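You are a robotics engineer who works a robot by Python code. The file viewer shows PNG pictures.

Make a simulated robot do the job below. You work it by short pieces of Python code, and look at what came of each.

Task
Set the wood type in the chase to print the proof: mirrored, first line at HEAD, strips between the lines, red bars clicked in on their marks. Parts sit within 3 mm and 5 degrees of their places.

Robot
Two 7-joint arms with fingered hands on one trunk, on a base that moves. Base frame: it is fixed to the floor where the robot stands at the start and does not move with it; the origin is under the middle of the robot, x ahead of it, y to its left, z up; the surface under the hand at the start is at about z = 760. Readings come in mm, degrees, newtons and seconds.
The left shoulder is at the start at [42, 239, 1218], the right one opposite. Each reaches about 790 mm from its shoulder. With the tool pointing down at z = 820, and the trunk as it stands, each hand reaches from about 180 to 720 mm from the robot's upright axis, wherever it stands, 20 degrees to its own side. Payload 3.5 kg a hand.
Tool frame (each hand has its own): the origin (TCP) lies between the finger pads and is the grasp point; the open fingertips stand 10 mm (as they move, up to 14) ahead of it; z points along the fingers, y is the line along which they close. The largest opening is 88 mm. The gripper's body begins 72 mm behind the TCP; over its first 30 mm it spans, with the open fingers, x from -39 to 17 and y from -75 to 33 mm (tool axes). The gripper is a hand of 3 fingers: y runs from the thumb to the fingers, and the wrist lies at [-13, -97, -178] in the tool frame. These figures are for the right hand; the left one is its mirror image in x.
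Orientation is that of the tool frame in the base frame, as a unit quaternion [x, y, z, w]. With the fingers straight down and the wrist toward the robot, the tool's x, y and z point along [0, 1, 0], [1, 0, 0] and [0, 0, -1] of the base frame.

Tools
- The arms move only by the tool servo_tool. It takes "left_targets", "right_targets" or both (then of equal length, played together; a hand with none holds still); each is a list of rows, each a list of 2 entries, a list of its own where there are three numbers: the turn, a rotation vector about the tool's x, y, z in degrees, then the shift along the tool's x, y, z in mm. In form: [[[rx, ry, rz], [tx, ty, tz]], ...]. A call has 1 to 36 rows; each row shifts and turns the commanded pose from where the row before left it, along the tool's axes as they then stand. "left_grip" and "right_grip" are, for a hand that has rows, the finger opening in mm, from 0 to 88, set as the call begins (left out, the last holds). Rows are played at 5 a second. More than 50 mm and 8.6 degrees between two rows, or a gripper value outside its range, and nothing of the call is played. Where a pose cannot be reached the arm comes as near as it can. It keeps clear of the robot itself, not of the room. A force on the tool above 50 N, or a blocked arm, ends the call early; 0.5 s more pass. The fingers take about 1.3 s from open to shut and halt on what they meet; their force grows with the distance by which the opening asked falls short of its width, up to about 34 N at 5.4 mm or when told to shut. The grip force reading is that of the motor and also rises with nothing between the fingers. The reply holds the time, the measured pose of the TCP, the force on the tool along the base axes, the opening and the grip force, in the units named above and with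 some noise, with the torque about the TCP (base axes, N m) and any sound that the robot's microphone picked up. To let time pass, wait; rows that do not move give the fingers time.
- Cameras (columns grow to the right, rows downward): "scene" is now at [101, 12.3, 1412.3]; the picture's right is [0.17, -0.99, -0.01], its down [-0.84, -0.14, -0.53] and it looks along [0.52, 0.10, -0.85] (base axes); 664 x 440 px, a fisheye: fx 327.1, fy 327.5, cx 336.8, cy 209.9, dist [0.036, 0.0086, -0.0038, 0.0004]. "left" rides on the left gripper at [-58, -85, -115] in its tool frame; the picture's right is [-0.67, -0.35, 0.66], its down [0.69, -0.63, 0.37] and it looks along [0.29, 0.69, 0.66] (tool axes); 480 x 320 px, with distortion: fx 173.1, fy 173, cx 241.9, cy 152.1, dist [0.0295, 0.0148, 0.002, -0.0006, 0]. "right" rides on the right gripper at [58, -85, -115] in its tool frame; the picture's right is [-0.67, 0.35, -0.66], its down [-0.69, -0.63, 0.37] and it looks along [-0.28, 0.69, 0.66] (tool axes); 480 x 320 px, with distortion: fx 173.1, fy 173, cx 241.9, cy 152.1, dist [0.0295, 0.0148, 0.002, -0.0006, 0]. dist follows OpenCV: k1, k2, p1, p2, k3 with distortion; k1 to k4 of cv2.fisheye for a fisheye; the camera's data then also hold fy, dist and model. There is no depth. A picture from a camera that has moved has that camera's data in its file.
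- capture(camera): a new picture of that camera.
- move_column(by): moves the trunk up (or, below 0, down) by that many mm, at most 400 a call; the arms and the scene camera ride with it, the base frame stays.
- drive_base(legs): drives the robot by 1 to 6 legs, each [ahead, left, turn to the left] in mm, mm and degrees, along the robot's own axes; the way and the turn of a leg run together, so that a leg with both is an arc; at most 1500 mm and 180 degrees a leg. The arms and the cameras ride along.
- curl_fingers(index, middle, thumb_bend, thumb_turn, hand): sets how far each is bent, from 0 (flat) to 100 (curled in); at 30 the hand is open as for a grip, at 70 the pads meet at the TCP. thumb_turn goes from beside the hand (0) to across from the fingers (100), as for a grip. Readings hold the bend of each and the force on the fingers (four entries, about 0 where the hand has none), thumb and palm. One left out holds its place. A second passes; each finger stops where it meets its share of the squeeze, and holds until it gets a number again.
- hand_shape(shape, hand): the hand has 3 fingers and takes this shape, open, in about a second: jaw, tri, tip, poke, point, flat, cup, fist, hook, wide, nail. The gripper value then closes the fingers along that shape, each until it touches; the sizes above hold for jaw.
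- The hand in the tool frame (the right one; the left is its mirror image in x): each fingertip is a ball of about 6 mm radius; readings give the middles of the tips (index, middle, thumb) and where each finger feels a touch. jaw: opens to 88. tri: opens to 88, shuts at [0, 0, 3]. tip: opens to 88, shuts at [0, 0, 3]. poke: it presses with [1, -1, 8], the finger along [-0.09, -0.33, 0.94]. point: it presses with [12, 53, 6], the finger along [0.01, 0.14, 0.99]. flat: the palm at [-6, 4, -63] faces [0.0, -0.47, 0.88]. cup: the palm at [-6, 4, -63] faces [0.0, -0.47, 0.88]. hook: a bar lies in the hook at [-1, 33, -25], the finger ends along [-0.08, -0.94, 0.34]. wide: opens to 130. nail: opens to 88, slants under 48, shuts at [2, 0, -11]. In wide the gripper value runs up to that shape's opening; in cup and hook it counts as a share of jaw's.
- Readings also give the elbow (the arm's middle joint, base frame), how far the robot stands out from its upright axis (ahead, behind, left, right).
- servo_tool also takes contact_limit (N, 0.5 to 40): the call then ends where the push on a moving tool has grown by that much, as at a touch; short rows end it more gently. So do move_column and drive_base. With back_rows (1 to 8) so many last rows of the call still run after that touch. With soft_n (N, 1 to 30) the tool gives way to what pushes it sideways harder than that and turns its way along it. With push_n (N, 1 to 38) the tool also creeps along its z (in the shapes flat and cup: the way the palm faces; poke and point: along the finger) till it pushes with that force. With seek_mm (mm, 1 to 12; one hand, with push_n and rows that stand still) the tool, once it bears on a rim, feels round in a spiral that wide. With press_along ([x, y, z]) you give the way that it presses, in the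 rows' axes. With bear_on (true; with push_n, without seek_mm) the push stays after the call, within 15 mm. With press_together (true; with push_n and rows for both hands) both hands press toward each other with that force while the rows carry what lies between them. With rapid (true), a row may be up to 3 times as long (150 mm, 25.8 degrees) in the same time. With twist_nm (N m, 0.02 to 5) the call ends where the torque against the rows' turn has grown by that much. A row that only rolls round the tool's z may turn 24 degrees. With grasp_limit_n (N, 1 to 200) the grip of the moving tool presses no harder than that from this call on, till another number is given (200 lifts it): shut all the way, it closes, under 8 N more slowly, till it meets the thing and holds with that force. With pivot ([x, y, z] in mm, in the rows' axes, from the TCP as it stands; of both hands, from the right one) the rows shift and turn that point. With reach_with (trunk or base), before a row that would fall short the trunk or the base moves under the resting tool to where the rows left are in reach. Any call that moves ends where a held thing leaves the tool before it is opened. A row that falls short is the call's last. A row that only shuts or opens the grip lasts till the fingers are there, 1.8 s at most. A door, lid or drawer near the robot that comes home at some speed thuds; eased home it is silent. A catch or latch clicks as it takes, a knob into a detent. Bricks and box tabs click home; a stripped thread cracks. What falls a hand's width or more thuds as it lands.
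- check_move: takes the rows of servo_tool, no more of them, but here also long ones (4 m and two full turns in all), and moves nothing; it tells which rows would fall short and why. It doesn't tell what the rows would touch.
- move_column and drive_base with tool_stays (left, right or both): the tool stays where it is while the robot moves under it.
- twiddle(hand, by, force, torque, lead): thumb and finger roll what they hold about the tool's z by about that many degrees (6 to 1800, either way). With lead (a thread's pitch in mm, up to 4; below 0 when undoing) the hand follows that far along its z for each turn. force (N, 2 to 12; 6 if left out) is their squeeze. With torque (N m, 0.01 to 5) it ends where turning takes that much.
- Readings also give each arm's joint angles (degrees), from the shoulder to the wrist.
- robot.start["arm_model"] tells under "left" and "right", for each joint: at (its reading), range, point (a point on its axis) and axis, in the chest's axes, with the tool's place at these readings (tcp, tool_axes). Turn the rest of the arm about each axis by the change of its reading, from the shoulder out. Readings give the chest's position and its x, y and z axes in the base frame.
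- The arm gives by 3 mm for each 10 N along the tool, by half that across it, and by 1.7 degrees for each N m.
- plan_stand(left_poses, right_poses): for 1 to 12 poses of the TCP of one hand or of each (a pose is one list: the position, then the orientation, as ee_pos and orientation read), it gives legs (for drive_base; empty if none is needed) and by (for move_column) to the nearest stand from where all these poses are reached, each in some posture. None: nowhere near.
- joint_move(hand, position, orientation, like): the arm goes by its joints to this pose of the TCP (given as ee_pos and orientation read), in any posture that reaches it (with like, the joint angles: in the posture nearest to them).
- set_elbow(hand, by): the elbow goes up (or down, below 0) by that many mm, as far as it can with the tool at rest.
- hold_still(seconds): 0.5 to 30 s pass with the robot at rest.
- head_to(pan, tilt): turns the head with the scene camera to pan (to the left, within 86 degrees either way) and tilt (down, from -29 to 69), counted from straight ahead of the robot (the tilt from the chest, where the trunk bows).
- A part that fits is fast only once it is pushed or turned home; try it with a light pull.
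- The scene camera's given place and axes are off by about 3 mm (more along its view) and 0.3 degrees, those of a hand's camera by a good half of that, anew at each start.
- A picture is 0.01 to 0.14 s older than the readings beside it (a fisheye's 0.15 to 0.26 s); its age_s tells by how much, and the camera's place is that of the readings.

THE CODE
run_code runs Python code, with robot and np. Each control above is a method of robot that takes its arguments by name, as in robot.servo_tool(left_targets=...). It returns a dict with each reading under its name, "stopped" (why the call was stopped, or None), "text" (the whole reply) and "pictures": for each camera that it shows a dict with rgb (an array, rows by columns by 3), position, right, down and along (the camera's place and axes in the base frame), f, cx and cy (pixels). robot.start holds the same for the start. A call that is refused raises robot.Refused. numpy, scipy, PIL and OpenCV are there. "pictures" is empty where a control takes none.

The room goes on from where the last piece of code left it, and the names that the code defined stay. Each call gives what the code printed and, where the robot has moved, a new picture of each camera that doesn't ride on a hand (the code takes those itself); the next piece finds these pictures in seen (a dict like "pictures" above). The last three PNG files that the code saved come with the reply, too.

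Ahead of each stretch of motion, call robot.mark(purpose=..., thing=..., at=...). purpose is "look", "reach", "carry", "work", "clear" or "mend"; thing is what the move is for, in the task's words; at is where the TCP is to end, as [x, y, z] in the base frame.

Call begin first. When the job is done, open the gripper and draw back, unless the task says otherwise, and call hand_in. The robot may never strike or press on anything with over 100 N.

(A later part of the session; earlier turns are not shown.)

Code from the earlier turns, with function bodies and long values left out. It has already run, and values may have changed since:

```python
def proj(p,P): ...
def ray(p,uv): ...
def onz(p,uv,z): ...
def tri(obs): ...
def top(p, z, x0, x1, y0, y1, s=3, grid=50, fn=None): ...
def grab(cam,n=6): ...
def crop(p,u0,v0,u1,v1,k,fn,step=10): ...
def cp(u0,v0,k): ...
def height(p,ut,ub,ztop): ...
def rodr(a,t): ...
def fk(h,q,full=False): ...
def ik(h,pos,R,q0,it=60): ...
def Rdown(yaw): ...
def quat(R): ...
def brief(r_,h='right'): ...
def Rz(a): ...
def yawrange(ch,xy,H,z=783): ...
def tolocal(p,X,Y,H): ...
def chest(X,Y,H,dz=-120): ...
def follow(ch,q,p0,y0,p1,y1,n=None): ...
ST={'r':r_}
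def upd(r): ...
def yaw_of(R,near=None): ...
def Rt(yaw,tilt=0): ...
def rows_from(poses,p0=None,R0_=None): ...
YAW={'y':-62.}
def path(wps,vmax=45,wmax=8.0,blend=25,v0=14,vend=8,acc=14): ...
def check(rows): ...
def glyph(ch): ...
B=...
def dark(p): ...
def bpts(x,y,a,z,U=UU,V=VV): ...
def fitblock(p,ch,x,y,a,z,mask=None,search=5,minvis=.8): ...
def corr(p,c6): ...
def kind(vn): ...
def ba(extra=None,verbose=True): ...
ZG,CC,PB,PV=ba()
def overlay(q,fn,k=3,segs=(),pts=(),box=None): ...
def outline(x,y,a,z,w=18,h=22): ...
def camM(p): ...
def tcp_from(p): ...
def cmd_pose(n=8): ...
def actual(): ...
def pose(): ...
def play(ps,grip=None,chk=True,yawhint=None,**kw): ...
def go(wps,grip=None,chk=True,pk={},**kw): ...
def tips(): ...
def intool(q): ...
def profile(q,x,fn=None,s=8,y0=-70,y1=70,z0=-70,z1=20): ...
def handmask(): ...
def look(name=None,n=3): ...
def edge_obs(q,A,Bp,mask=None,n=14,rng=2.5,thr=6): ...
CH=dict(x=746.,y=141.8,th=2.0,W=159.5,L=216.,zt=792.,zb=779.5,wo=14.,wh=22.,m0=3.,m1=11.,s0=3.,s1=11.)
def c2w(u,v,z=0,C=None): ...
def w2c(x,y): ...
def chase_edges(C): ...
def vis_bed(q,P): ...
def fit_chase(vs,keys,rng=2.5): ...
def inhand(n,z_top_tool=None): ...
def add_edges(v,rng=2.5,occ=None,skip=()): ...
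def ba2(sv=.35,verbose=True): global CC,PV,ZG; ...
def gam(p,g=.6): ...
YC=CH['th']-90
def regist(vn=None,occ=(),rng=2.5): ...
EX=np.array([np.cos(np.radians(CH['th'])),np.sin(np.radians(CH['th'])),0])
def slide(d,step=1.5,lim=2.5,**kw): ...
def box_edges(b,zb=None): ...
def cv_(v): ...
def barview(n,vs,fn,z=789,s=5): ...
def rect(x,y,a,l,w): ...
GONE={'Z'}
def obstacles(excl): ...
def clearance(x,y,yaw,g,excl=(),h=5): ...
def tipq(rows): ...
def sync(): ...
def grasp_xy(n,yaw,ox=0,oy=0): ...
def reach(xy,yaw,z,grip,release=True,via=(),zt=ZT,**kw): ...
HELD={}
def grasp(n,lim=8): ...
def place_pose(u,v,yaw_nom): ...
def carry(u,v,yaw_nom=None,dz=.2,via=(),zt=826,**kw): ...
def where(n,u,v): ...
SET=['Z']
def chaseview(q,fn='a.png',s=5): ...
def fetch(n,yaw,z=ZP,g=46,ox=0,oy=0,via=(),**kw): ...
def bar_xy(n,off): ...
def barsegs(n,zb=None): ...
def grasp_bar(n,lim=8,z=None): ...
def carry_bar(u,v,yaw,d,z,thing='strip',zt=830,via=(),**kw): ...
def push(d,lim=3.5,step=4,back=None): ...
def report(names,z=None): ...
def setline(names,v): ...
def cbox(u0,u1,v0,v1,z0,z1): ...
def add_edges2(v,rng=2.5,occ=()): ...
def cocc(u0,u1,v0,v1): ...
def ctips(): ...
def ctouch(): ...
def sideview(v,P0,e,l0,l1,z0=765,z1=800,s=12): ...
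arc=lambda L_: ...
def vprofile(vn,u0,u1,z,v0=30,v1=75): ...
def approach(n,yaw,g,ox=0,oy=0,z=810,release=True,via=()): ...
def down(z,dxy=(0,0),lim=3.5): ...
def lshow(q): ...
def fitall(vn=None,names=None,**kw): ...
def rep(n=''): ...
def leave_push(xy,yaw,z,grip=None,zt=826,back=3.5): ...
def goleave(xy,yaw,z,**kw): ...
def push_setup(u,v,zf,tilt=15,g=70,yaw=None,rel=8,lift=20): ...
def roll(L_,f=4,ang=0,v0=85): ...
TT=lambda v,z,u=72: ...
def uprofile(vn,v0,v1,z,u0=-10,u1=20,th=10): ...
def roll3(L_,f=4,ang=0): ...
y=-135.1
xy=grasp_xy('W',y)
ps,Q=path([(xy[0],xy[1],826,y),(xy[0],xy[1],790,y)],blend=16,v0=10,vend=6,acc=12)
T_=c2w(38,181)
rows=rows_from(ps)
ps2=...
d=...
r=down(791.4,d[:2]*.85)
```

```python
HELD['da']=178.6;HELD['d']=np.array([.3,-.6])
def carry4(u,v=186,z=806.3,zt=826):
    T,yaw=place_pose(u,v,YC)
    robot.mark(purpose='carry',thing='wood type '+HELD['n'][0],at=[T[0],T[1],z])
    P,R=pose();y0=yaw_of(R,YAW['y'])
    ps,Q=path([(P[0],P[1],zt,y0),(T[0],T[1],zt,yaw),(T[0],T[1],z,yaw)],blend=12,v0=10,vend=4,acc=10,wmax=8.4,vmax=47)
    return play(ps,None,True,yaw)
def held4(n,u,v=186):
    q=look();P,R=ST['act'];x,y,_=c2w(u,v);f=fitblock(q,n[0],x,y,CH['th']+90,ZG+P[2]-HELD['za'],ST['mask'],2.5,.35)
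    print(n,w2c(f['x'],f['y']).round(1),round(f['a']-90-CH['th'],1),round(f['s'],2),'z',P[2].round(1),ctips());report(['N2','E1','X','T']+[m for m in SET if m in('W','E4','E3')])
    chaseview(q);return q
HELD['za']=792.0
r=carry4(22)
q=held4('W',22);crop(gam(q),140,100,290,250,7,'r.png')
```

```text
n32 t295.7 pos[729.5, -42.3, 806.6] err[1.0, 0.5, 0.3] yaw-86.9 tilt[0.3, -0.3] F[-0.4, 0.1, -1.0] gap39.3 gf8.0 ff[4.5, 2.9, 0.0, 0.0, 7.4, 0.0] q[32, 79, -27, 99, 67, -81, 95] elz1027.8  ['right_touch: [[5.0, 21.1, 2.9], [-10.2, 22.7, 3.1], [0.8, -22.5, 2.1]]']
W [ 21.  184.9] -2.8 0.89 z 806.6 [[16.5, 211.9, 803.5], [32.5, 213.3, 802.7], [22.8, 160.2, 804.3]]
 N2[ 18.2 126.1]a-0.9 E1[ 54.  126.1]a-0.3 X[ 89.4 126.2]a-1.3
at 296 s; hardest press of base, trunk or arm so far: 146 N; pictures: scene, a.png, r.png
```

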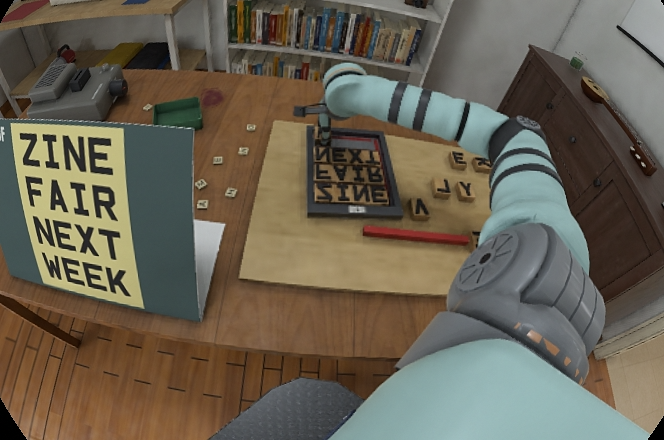

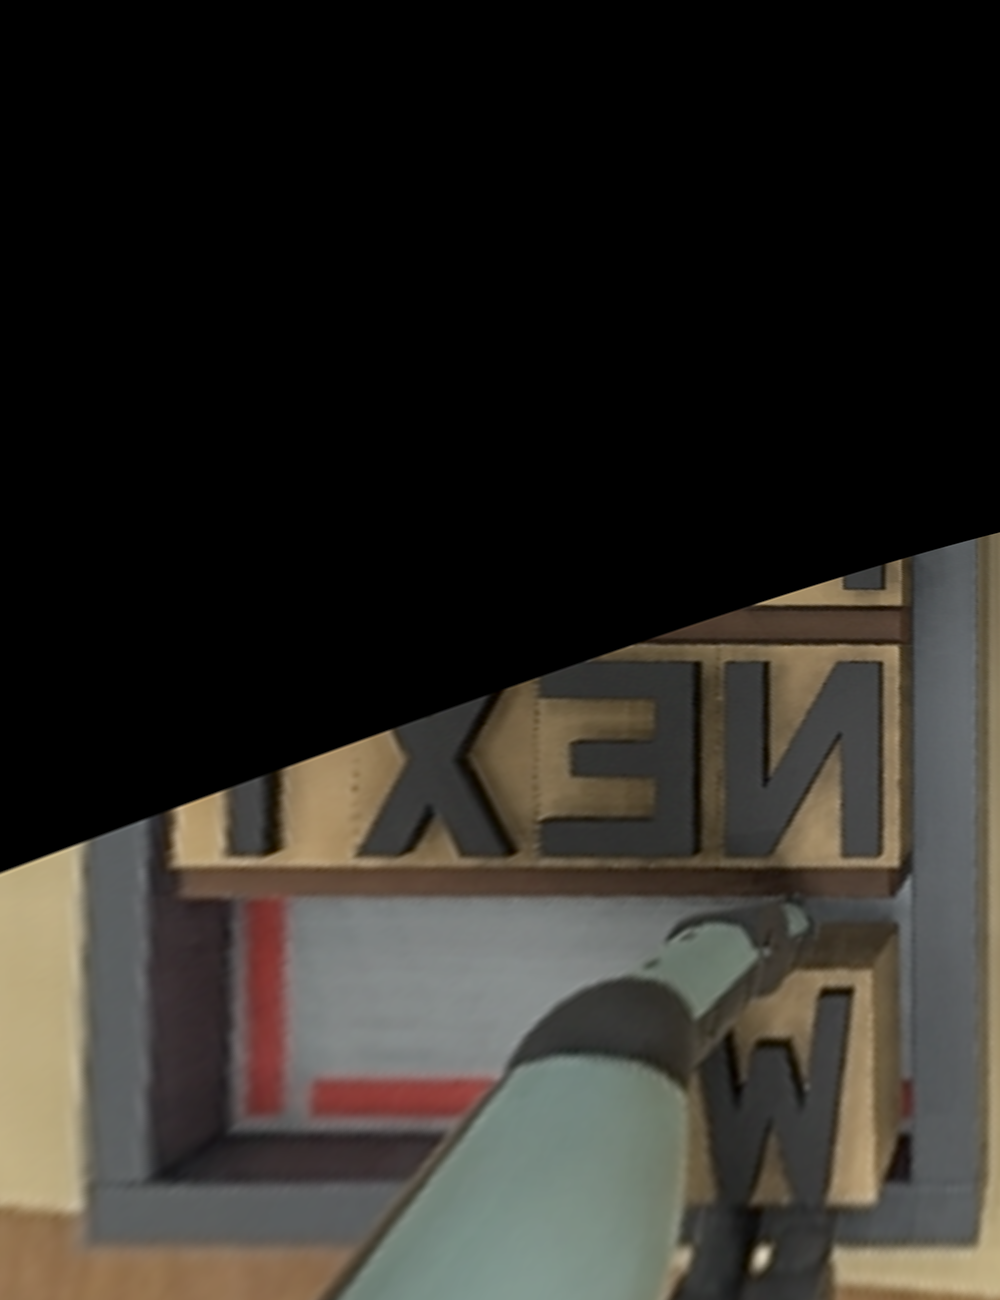

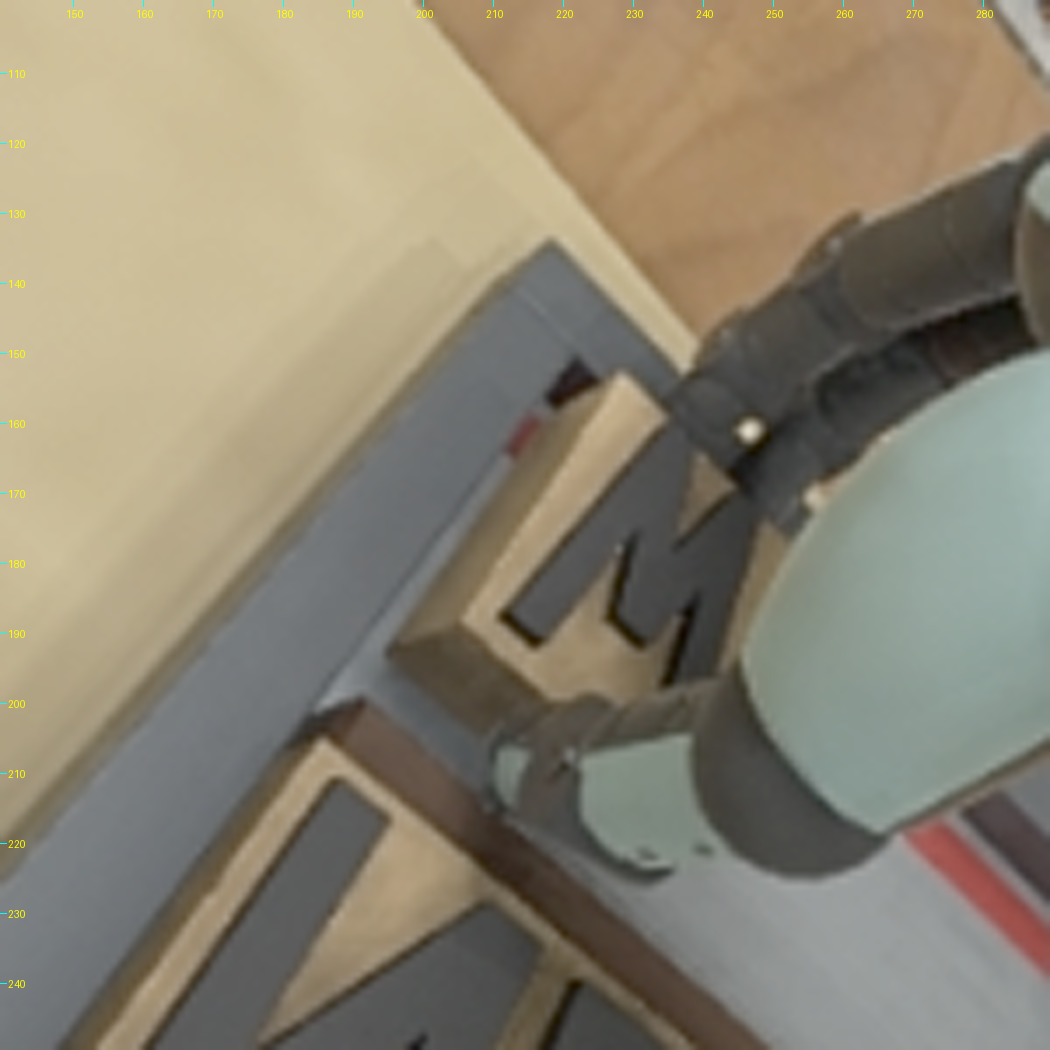

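```python
def close4(du,dyaw=0,z=805.4,lim=2):
    P,R=pose();y=yaw_of(R,YAW['y']);T=P+EX*du;T[2]=z
    robot.mark(purpose='carry',thing='wood type '+HELD['n'][0],at=T.tolist())
    n=int(np.ceil(du/1.4));ps=[]
    for i in range(n):
        t=(i+1)/n;t2=min(1,(i+1)/2);p=P+EX*du*t;p[2]=P[2]+(z-P[2])*t2;ps.append((p,Rdown(y+dyaw*t2)))
    return play(ps,None,True,y,contact_limit=lim)
r=close4(4.5,1.6)
q=held4('W',18);crop(gam(q),140,100,290,250,7,'r.png')
```

```text
n4 t297.4 pos[731.7, -42.9, 804.4] err[-0.1, -0.8, -1.2] yaw-85.6 tilt[0.5, -0.2] F[-1.7, 0.4, 0.0] gap39.1 gf7.8 ff[4.5, 3.0, 0.1, 0.0, 7.8, 0.0] q[32, 79, -27, 98, 67, -80, 93] elz1023.5 STOP:stopped in row 4 (right hand): the force on the tool changed by as muc ['right_touch: [[4.5, 21.9, 3.2], [-9.9, 20.9, 3.0], [-0.3, -22.5, 2.0]]']
W [ 18.9 185.8] -1.5 0.85 z 804.4 [[12.4, 211.2, 802.8], [27.9, 211.7, 801.8], [20.0, 159.1, 803.2]]
 N2[ 18.7 125.8]a-1.0 E1[ 53.9 125.8]a-0.2 X[ 88.5 125.6]a-1.3
at 297 s; hardest press of base, trunk or arm so far: 146 N; pictures: scene, a.png, r.png
```

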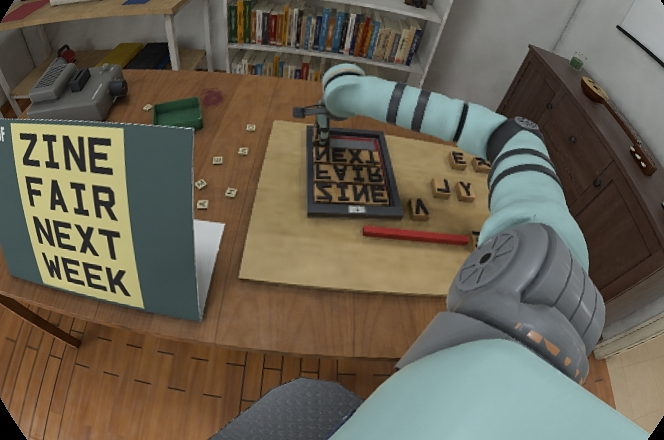

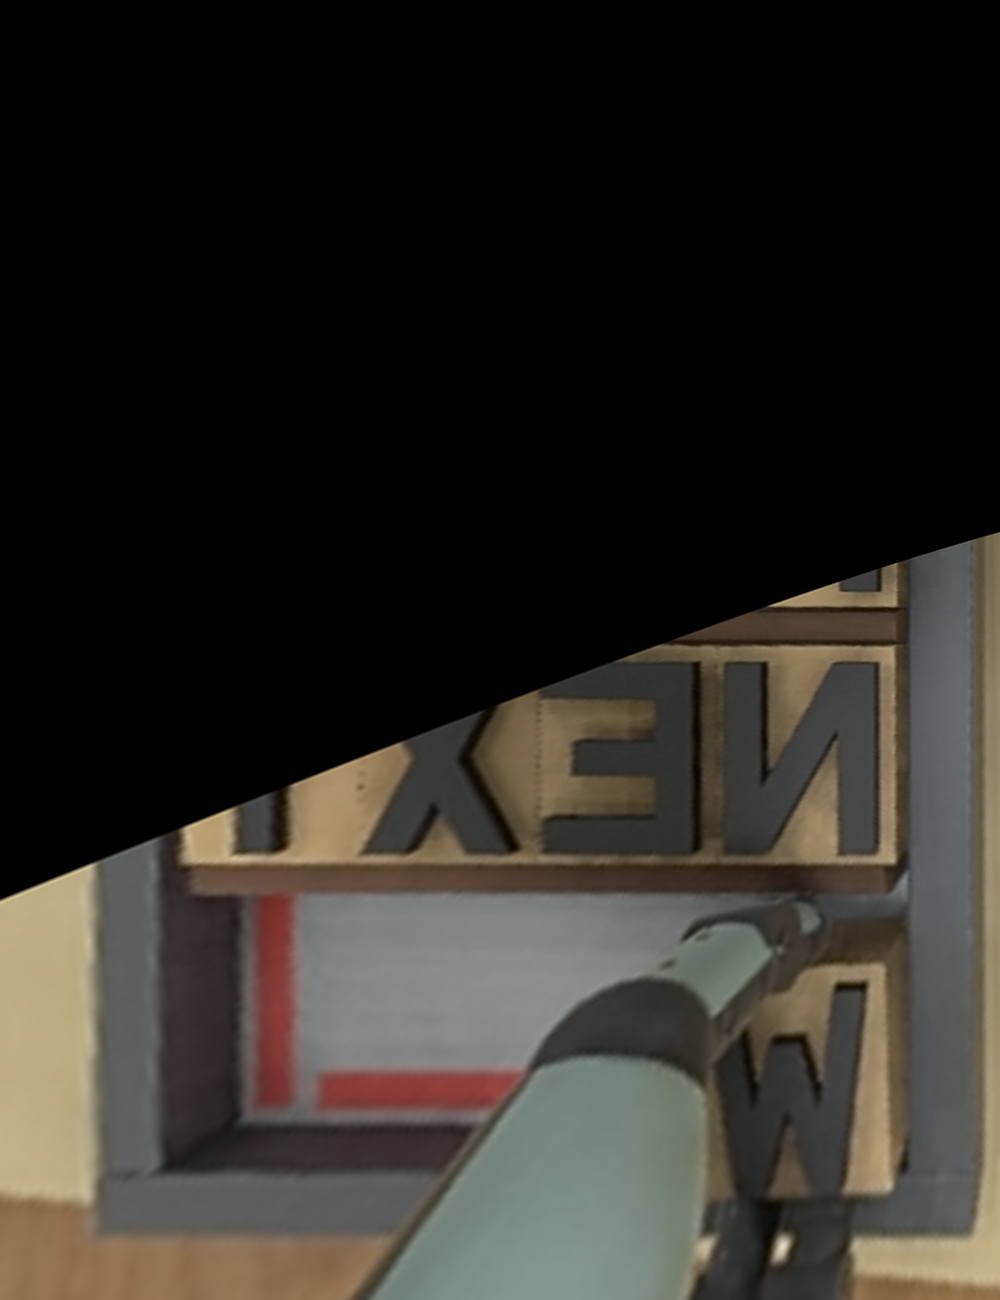

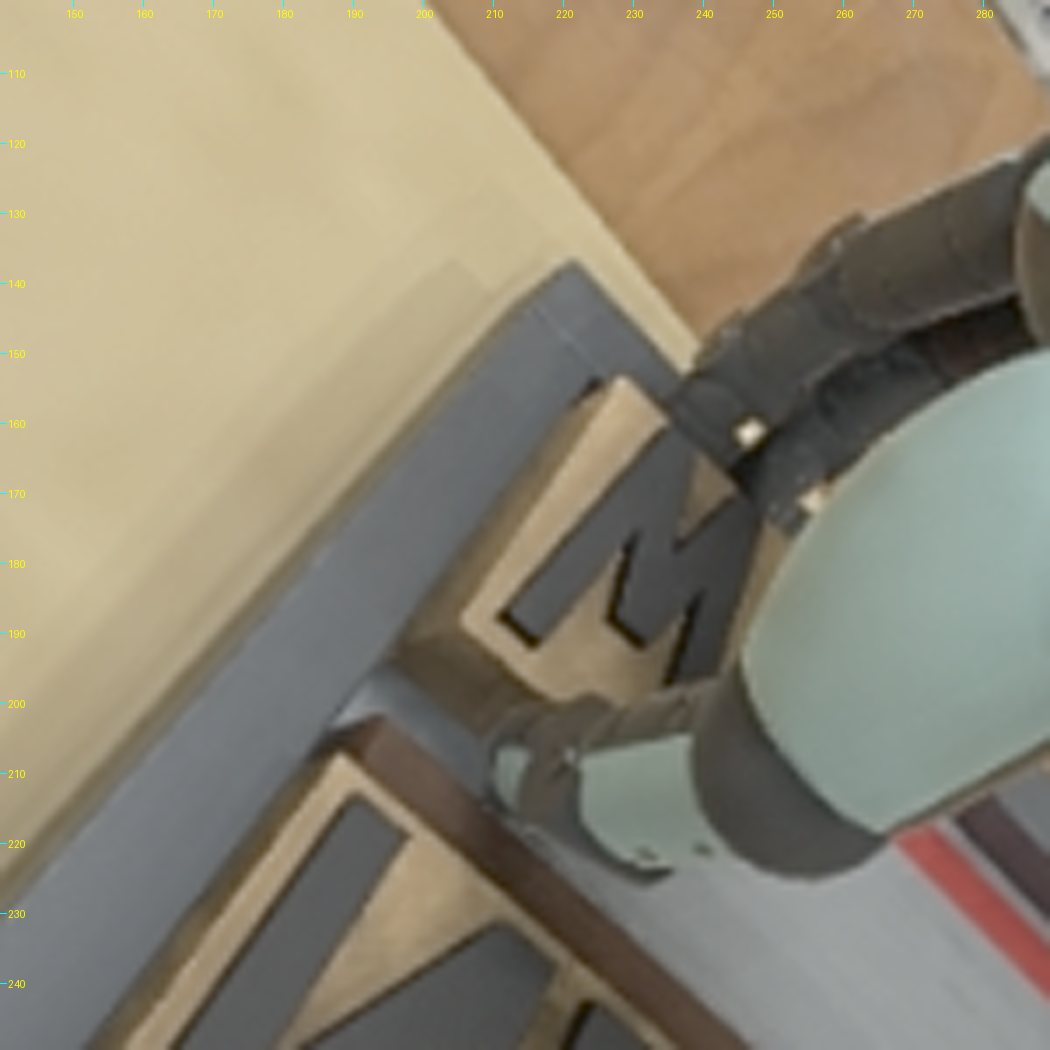

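```python
def approach4(n,yaw,g=44.5,z=810,zt=826):
    xy=grasp_xy(n,yaw);P,R=pose();y0=yaw_of(R,YAW['y'])
    robot.mark(purpose='reach',thing='wood type '+n[0],at=[xy[0],xy[1],791.2])
    P1=P-EX*.5+[0,0,.5]
    ps,Q=path([(P[0],P[1],zt,y0),(xy[0],xy[1],zt,yaw),(xy[0],xy[1],z,yaw)],blend=14,v0=8,vend=6,acc=12,wmax=8.4,vmax=47)
    play([(P1,R),(P1,R)]+ps,g,True,yaw)
    q=look();f=fitall(minvis=.4,smin=.7);P,R=ST['act']
    d=R.T@(np.array([f[n]['x'],f[n]['y'],P[2]])-P);print('block in tool frame',d.round(1))
    overlay(q,'r.png',k=3,segs=[outline(*B[m],ZG-1) for m in B if m not in GONE],pts=tips())
    return R@d
B['W']=[*c2w(18.5,186)[:2],CH['th']+90];SET.append('W')
B['E4']=[408.2,210.8,-93.4]
d=approach4('E4',86.6)
s_=robot.capture(camera='scene')['pictures']['scene'];crop(s_,295,115,405,225,8,'s.png')
```

```text
n27 t303.7 pos[407.8, 209.8, 810.1] err[-0.4, -1.0, 0.1] yaw86.4 tilt[0.1, -0.1] F[-0.5, 0.4, 0.0] gap44.1 gf0.1 ff[0.0, 0.0, 0.1, 0.0, 0.1, 0.0] q[98, 132, -132, 103, 148, -100, -129] elz1169.5  
V81 P(+0.8,+0.1,-0.1|0.90,1.4) E4(+0.8,-0.5,+0.5|0.92,1.1)
block in tool frame [-1.2  0.5  0. ]
at 304 s; hardest press of base, trunk or arm so far: 146 N; pictures: scene, r.png, s.png
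```

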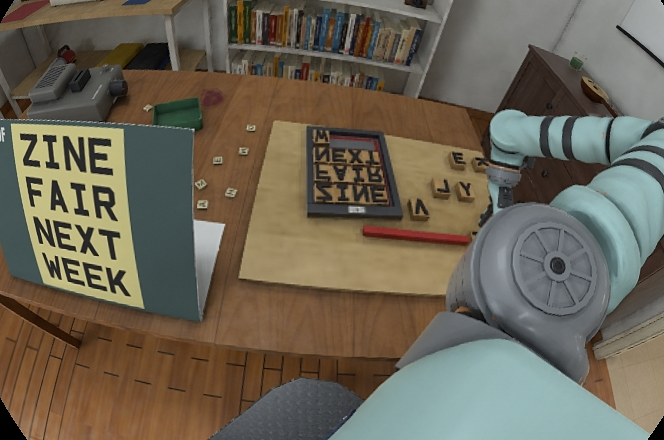

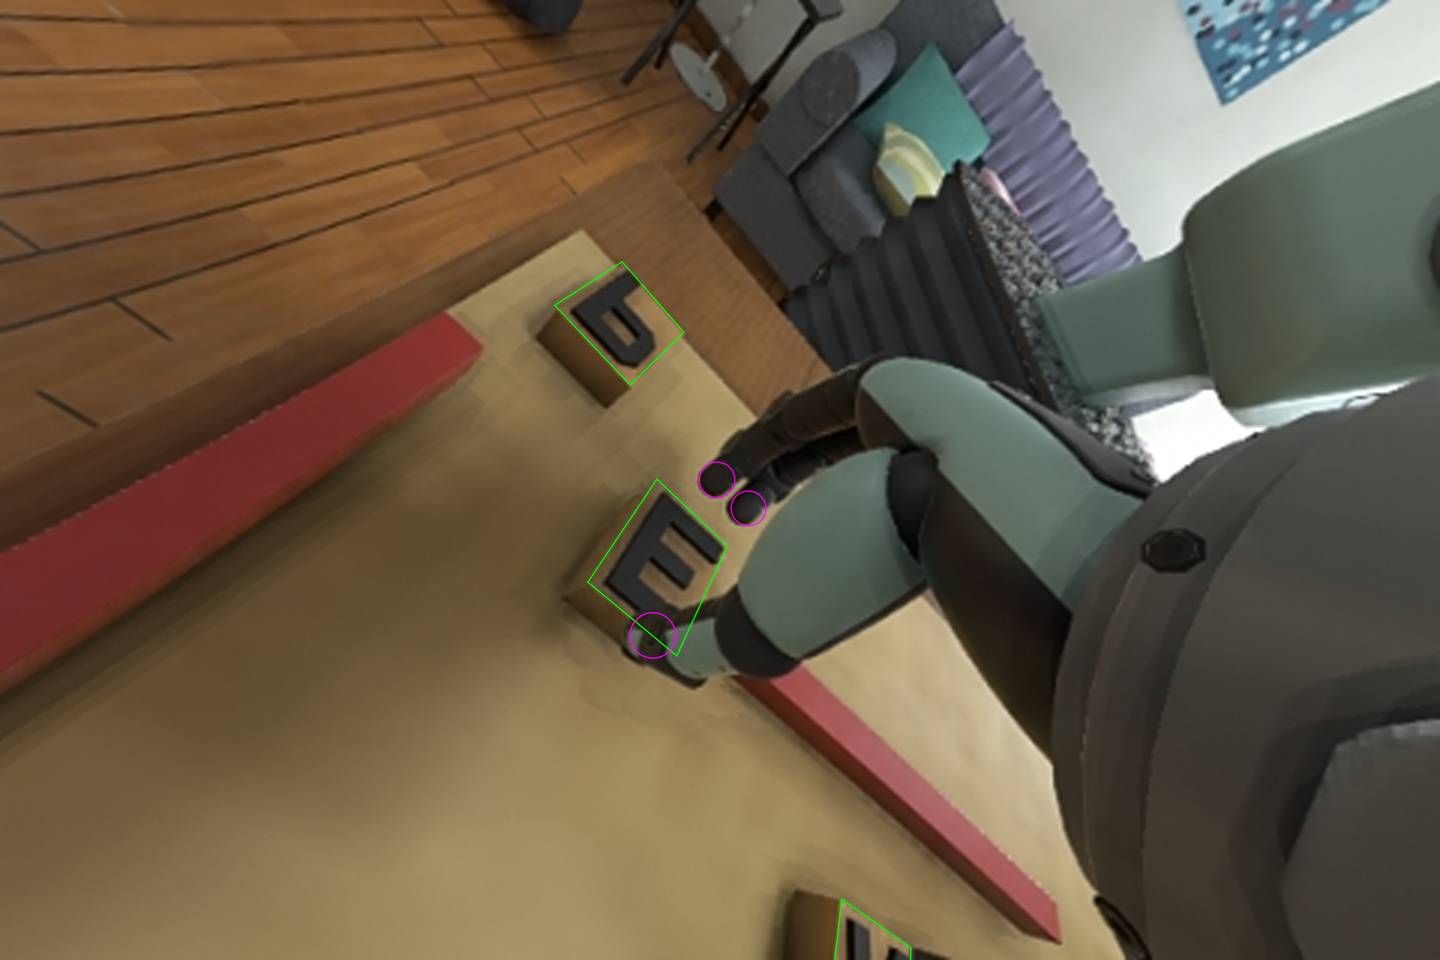

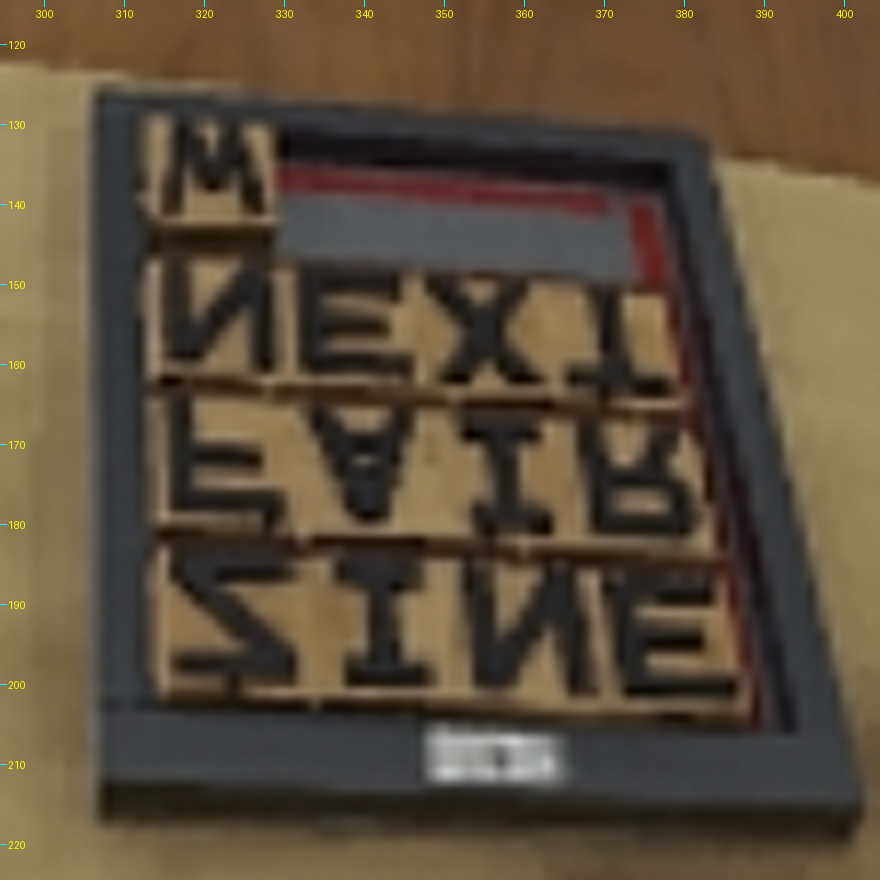

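```python
r=down(791.3,d[:2]*.85)
if r['stopped'] is None:
    grasp('E4');HELD['za']=ST['act'][0][2];print(ST['act'][0], place_pose(58,186,YC))
    T,yaw=place_pose(58,186,YC);P,R=pose();y0=yaw_of(R,YAW['y'])
    ps,Q=path([(P[0],P[1],826,y0),(T[0],T[1],826,yaw),(T[0],T[1],806,yaw)],blend=12,v0=10,vend=4,acc=10,wmax=8.4,vmax=47)
    print(len(ps),check(rows_from(ps)),ST['r']['right_elbow'])
```

```text
n5 t305.2 pos[409.8, 210.9, 791.5] err[0.6, -0.3, 0.2] yaw86.5 tilt[0.2, -0.1] F[0.0, -0.6, 0.1] gap44.1 gf0.0 ff[0.1, 0.0, 0.1, 0.0, 0.0, 0.0] q[96, 128, -135, 102, 148, -94, -134] elz1173.5  
n1 t306.2 pos[409.7, 210.8, 791.5] err[0.5, -0.4, 0.2] yaw86.5 tilt[0.2, -0.1] F[0.3, -0.1, -0.6] gap38.9 gf7.8 ff[4.8, 2.9, 0.0, 0.0, 7.7, 0.1] q[96, 128, -135, 102, 148, -94, -134] elz1173.5  ['right_mean force: [0.16, 0.08, -0.11]', 'right_touch: [[4.6, 22.0, 2.7], [-8.6, 22.0, 2.6], [-0.5, -21.8, 1.7]]']
held E4 [-0.2  0.1] 180.2 0.87
[409.6656344  210.7696283  791.46799404] (array([692.96765306, -43.24218924]), np.float64(-88.22371083066044))
27 every row is in reach [362.8, 315.0, 1173.5]
at 306 s; hardest press of base, trunk or arm so far: 146 N; pictures: scene
```

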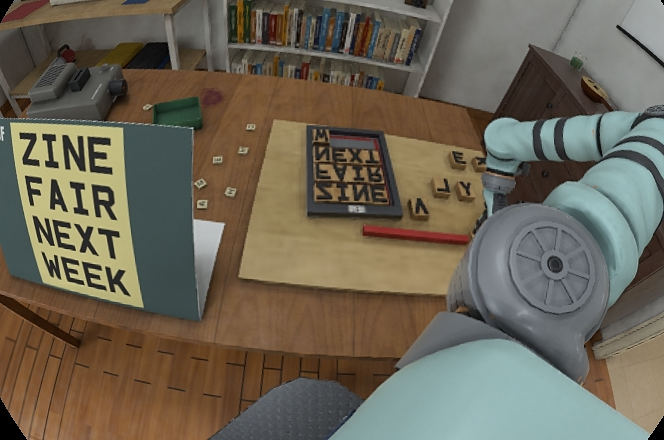

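```python
r=carry4(58.5,z=806.3,zt=830)
q=held4('E4',58.5);crop(gam(q),140,100,290,250,7,'r.png');print(vprofile(ST['last'],8,16,798,137,172),vprofile(ST['last'],100,110,798,137,172))
```

```text
n27 t312.1 pos[693.1, -43.7, 807.0] err[0.7, -0.5, 0.7] yaw-88.6 tilt[0.3, 0.0] F[-0.4, -0.2, -0.7] gap38.7 gf8.3 ff[4.8, 2.9, 0.1, 0.0, 7.6, 0.0] q[85, 96, -104, 102, 64, -53, 107] elz1147.8  ['right_touch: [[4.4, 21.4, 2.8], [-8.9, 20.7, 2.5], [1.3, -22.6, 1.9]]']
E4 [ 58.5 186.1] -0.6 0.9 z 807.0 [[53.4, 210.7, 804.1], [68.3, 212.0, 804.1], [56.9, 158.9, 803.4]]
 N2[ 18.8 125.7]a-0.7 E1[ 54.9 125.7]a-0.2 X[ 90.7 125.6]a-0.1 T[126.1 125.6]a-0.7 W[ 18.7 185.8]a0.9
[(np.float64(146.2), 51), (np.float64(147.9), 111), (np.float64(154.3), 28), (np.float64(156.5), 46), (np.float64(164.7), 95), (np.float64(167.9), 30)] [(np.float64(146.0), 39), (np.float64(147.8), 47), (np.float64(153.9), 39)]
at 312 s; hardest press of base, trunk or arm so far: 146 N; pictures: scene, a.png, r.png
```

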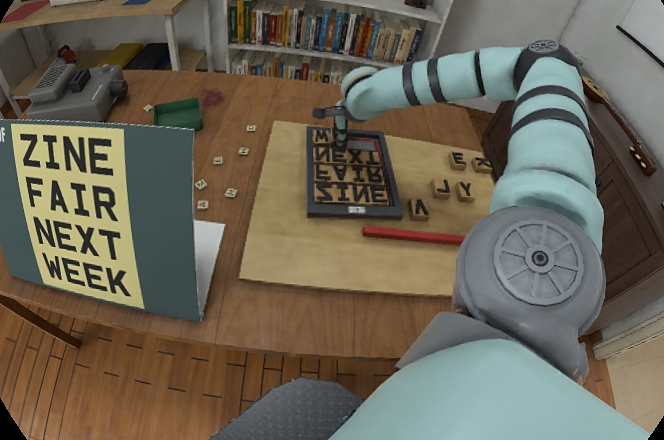

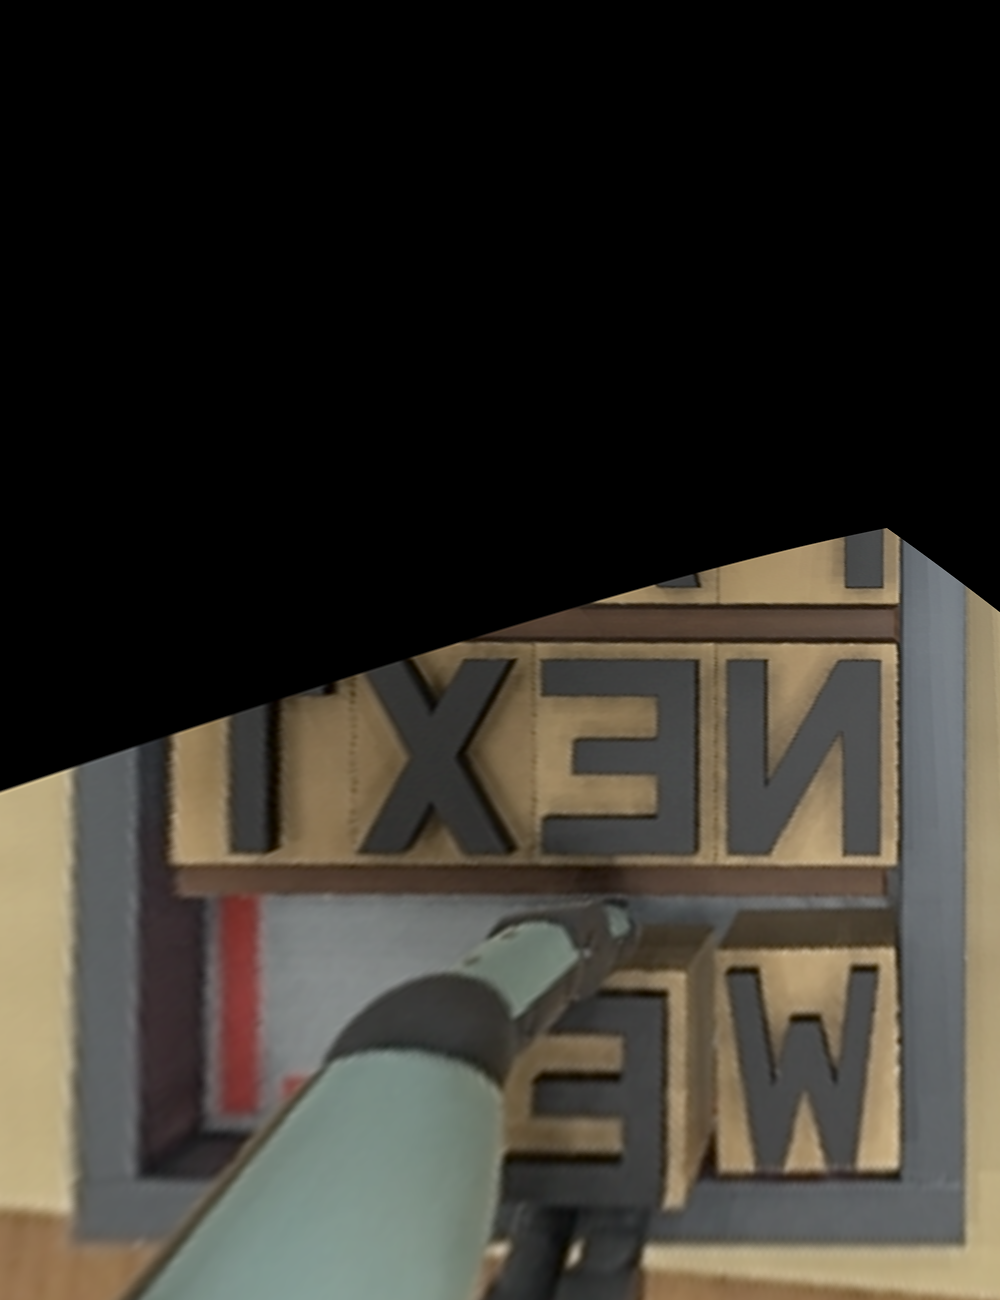

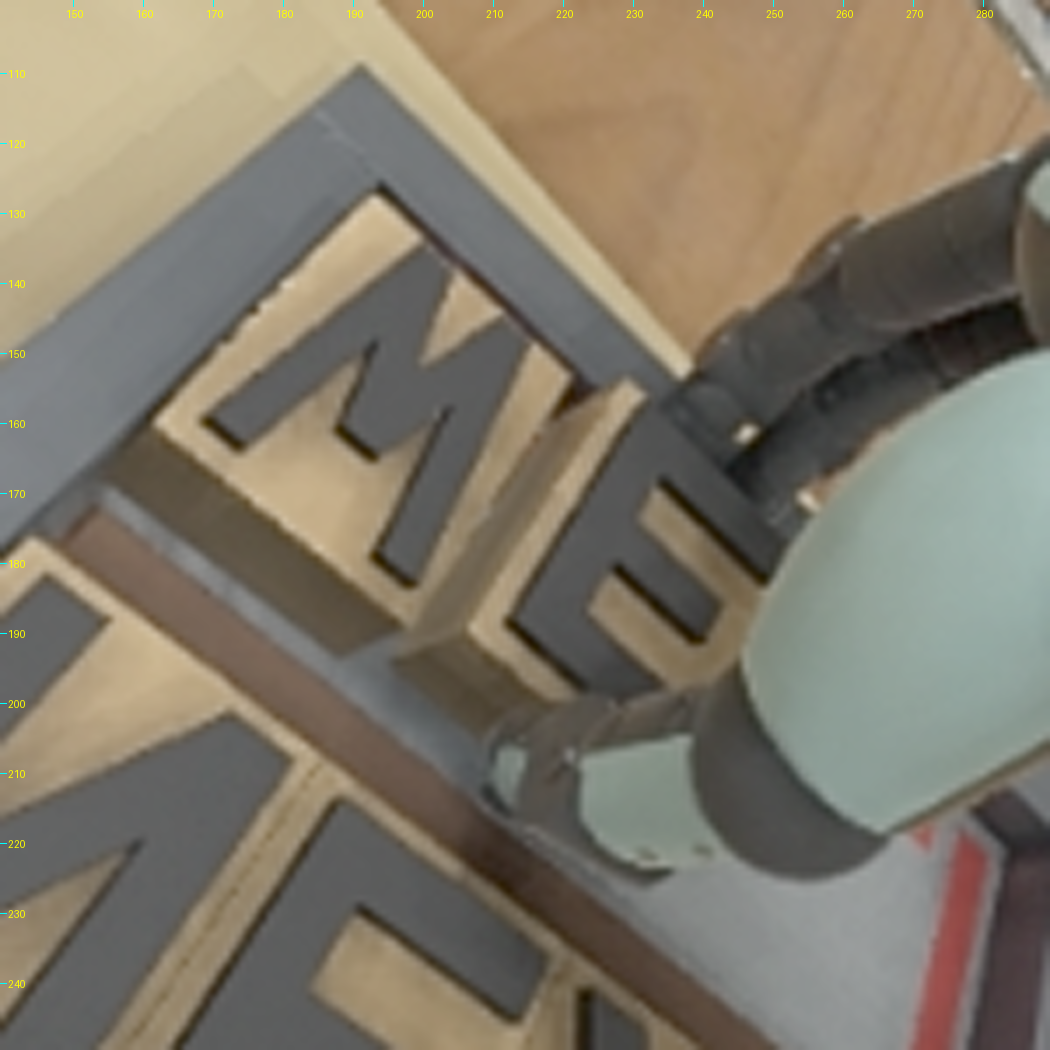

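```python
r=close4(5.6,.5,z=805.2)
q=held4('E4',54.5)
B['E4']=[*c2w(54.5,186)[:2],CH['th']+90];SET.append('E4')
B['E3']=[390.8,-26,88.2];B['K']=[321,-20.5,.5]
if r['stopped']:
    d=approach4('E3',-91.8)
    s_=robot.capture(camera='scene')['pictures']['scene'];crop(s_,295,115,405,225,8,'s.png')
```

```text
n4 t313.2 pos[696.9, -43.5, 806.3] err[-1.1, -0.4, 1.1] yaw-88.0 tilt[0.4, 0.1] F[-1.1, 0.7, -0.6] gap38.9 gf8.3 ff[4.8, 2.9, 0.1, 0.0, 7.8, 0.0] q[85, 95, -104, 101, 64, -53, 106] elz1149.4  ['right_touch: [[4.4, 20.9, 2.5], [-8.3, 21.1, 2.4], [0.1, -23.2, 2.4]]']
E4 [ 54.9 186. ] 0.1 0.9 z 806.3 [[47.6, 210.7, 803.0], [62.5, 212.0, 803.0], [52.5, 159.0, 802.9]]
 N2[ 19.3 125.6]a-0.5 E1[ 55.7 125.6]a-0.1 X[ 91.7 125.6]a0.2 T[127.5 125.7]a-0.6 W[ 18.8 186.3]a-0.2
at 313 s; hardest press of base, trunk or arm so far: 146 N; pictures: scene, a.png
```

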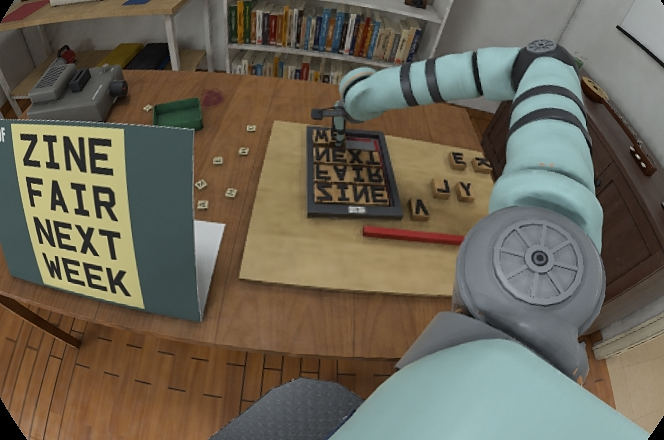

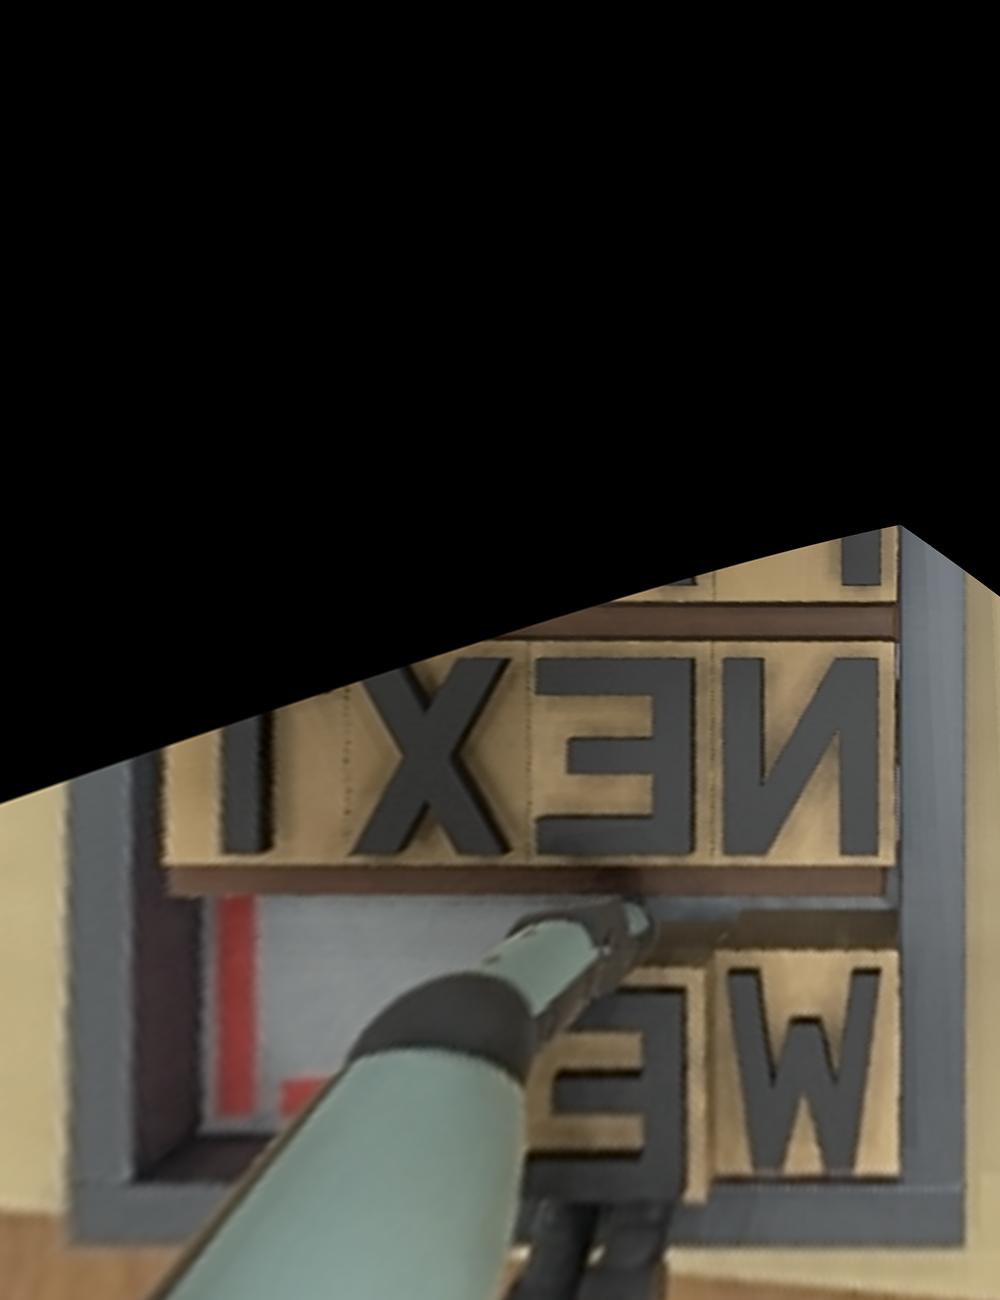

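```python
d=approach4('E3',-91.8)
s_=robot.capture(camera='scene')['pictures']['scene'];crop(s_,295,115,405,225,8,'s.png')
```

```text
n13 t316.6 pos[390.9, -27.1, 809.2] err[0.1, -1.1, -0.8] yaw-91.7 tilt[-0.0, -0.0] F[-0.3, -0.2, -0.8] gap44.4 gf0.2 ff[0.0, 0.0, 0.1, 0.0, 0.1, 0.0] q[72, 121, -118, 89, 97, -7, 38] elz1187.3  
V85 E3(-0.0,-0.8,+0.1|0.95,1.1) K(+1.8,+0.4,+5.7|0.77,1.2) L(+0.3,+0.6,+0.3|0.96,0.2)
block in tool frame [-0.1 -0.2 -0. ]
at 317 s; hardest press of base, trunk or arm so far: 146 N; pictures: scene, r.png, s.png
```

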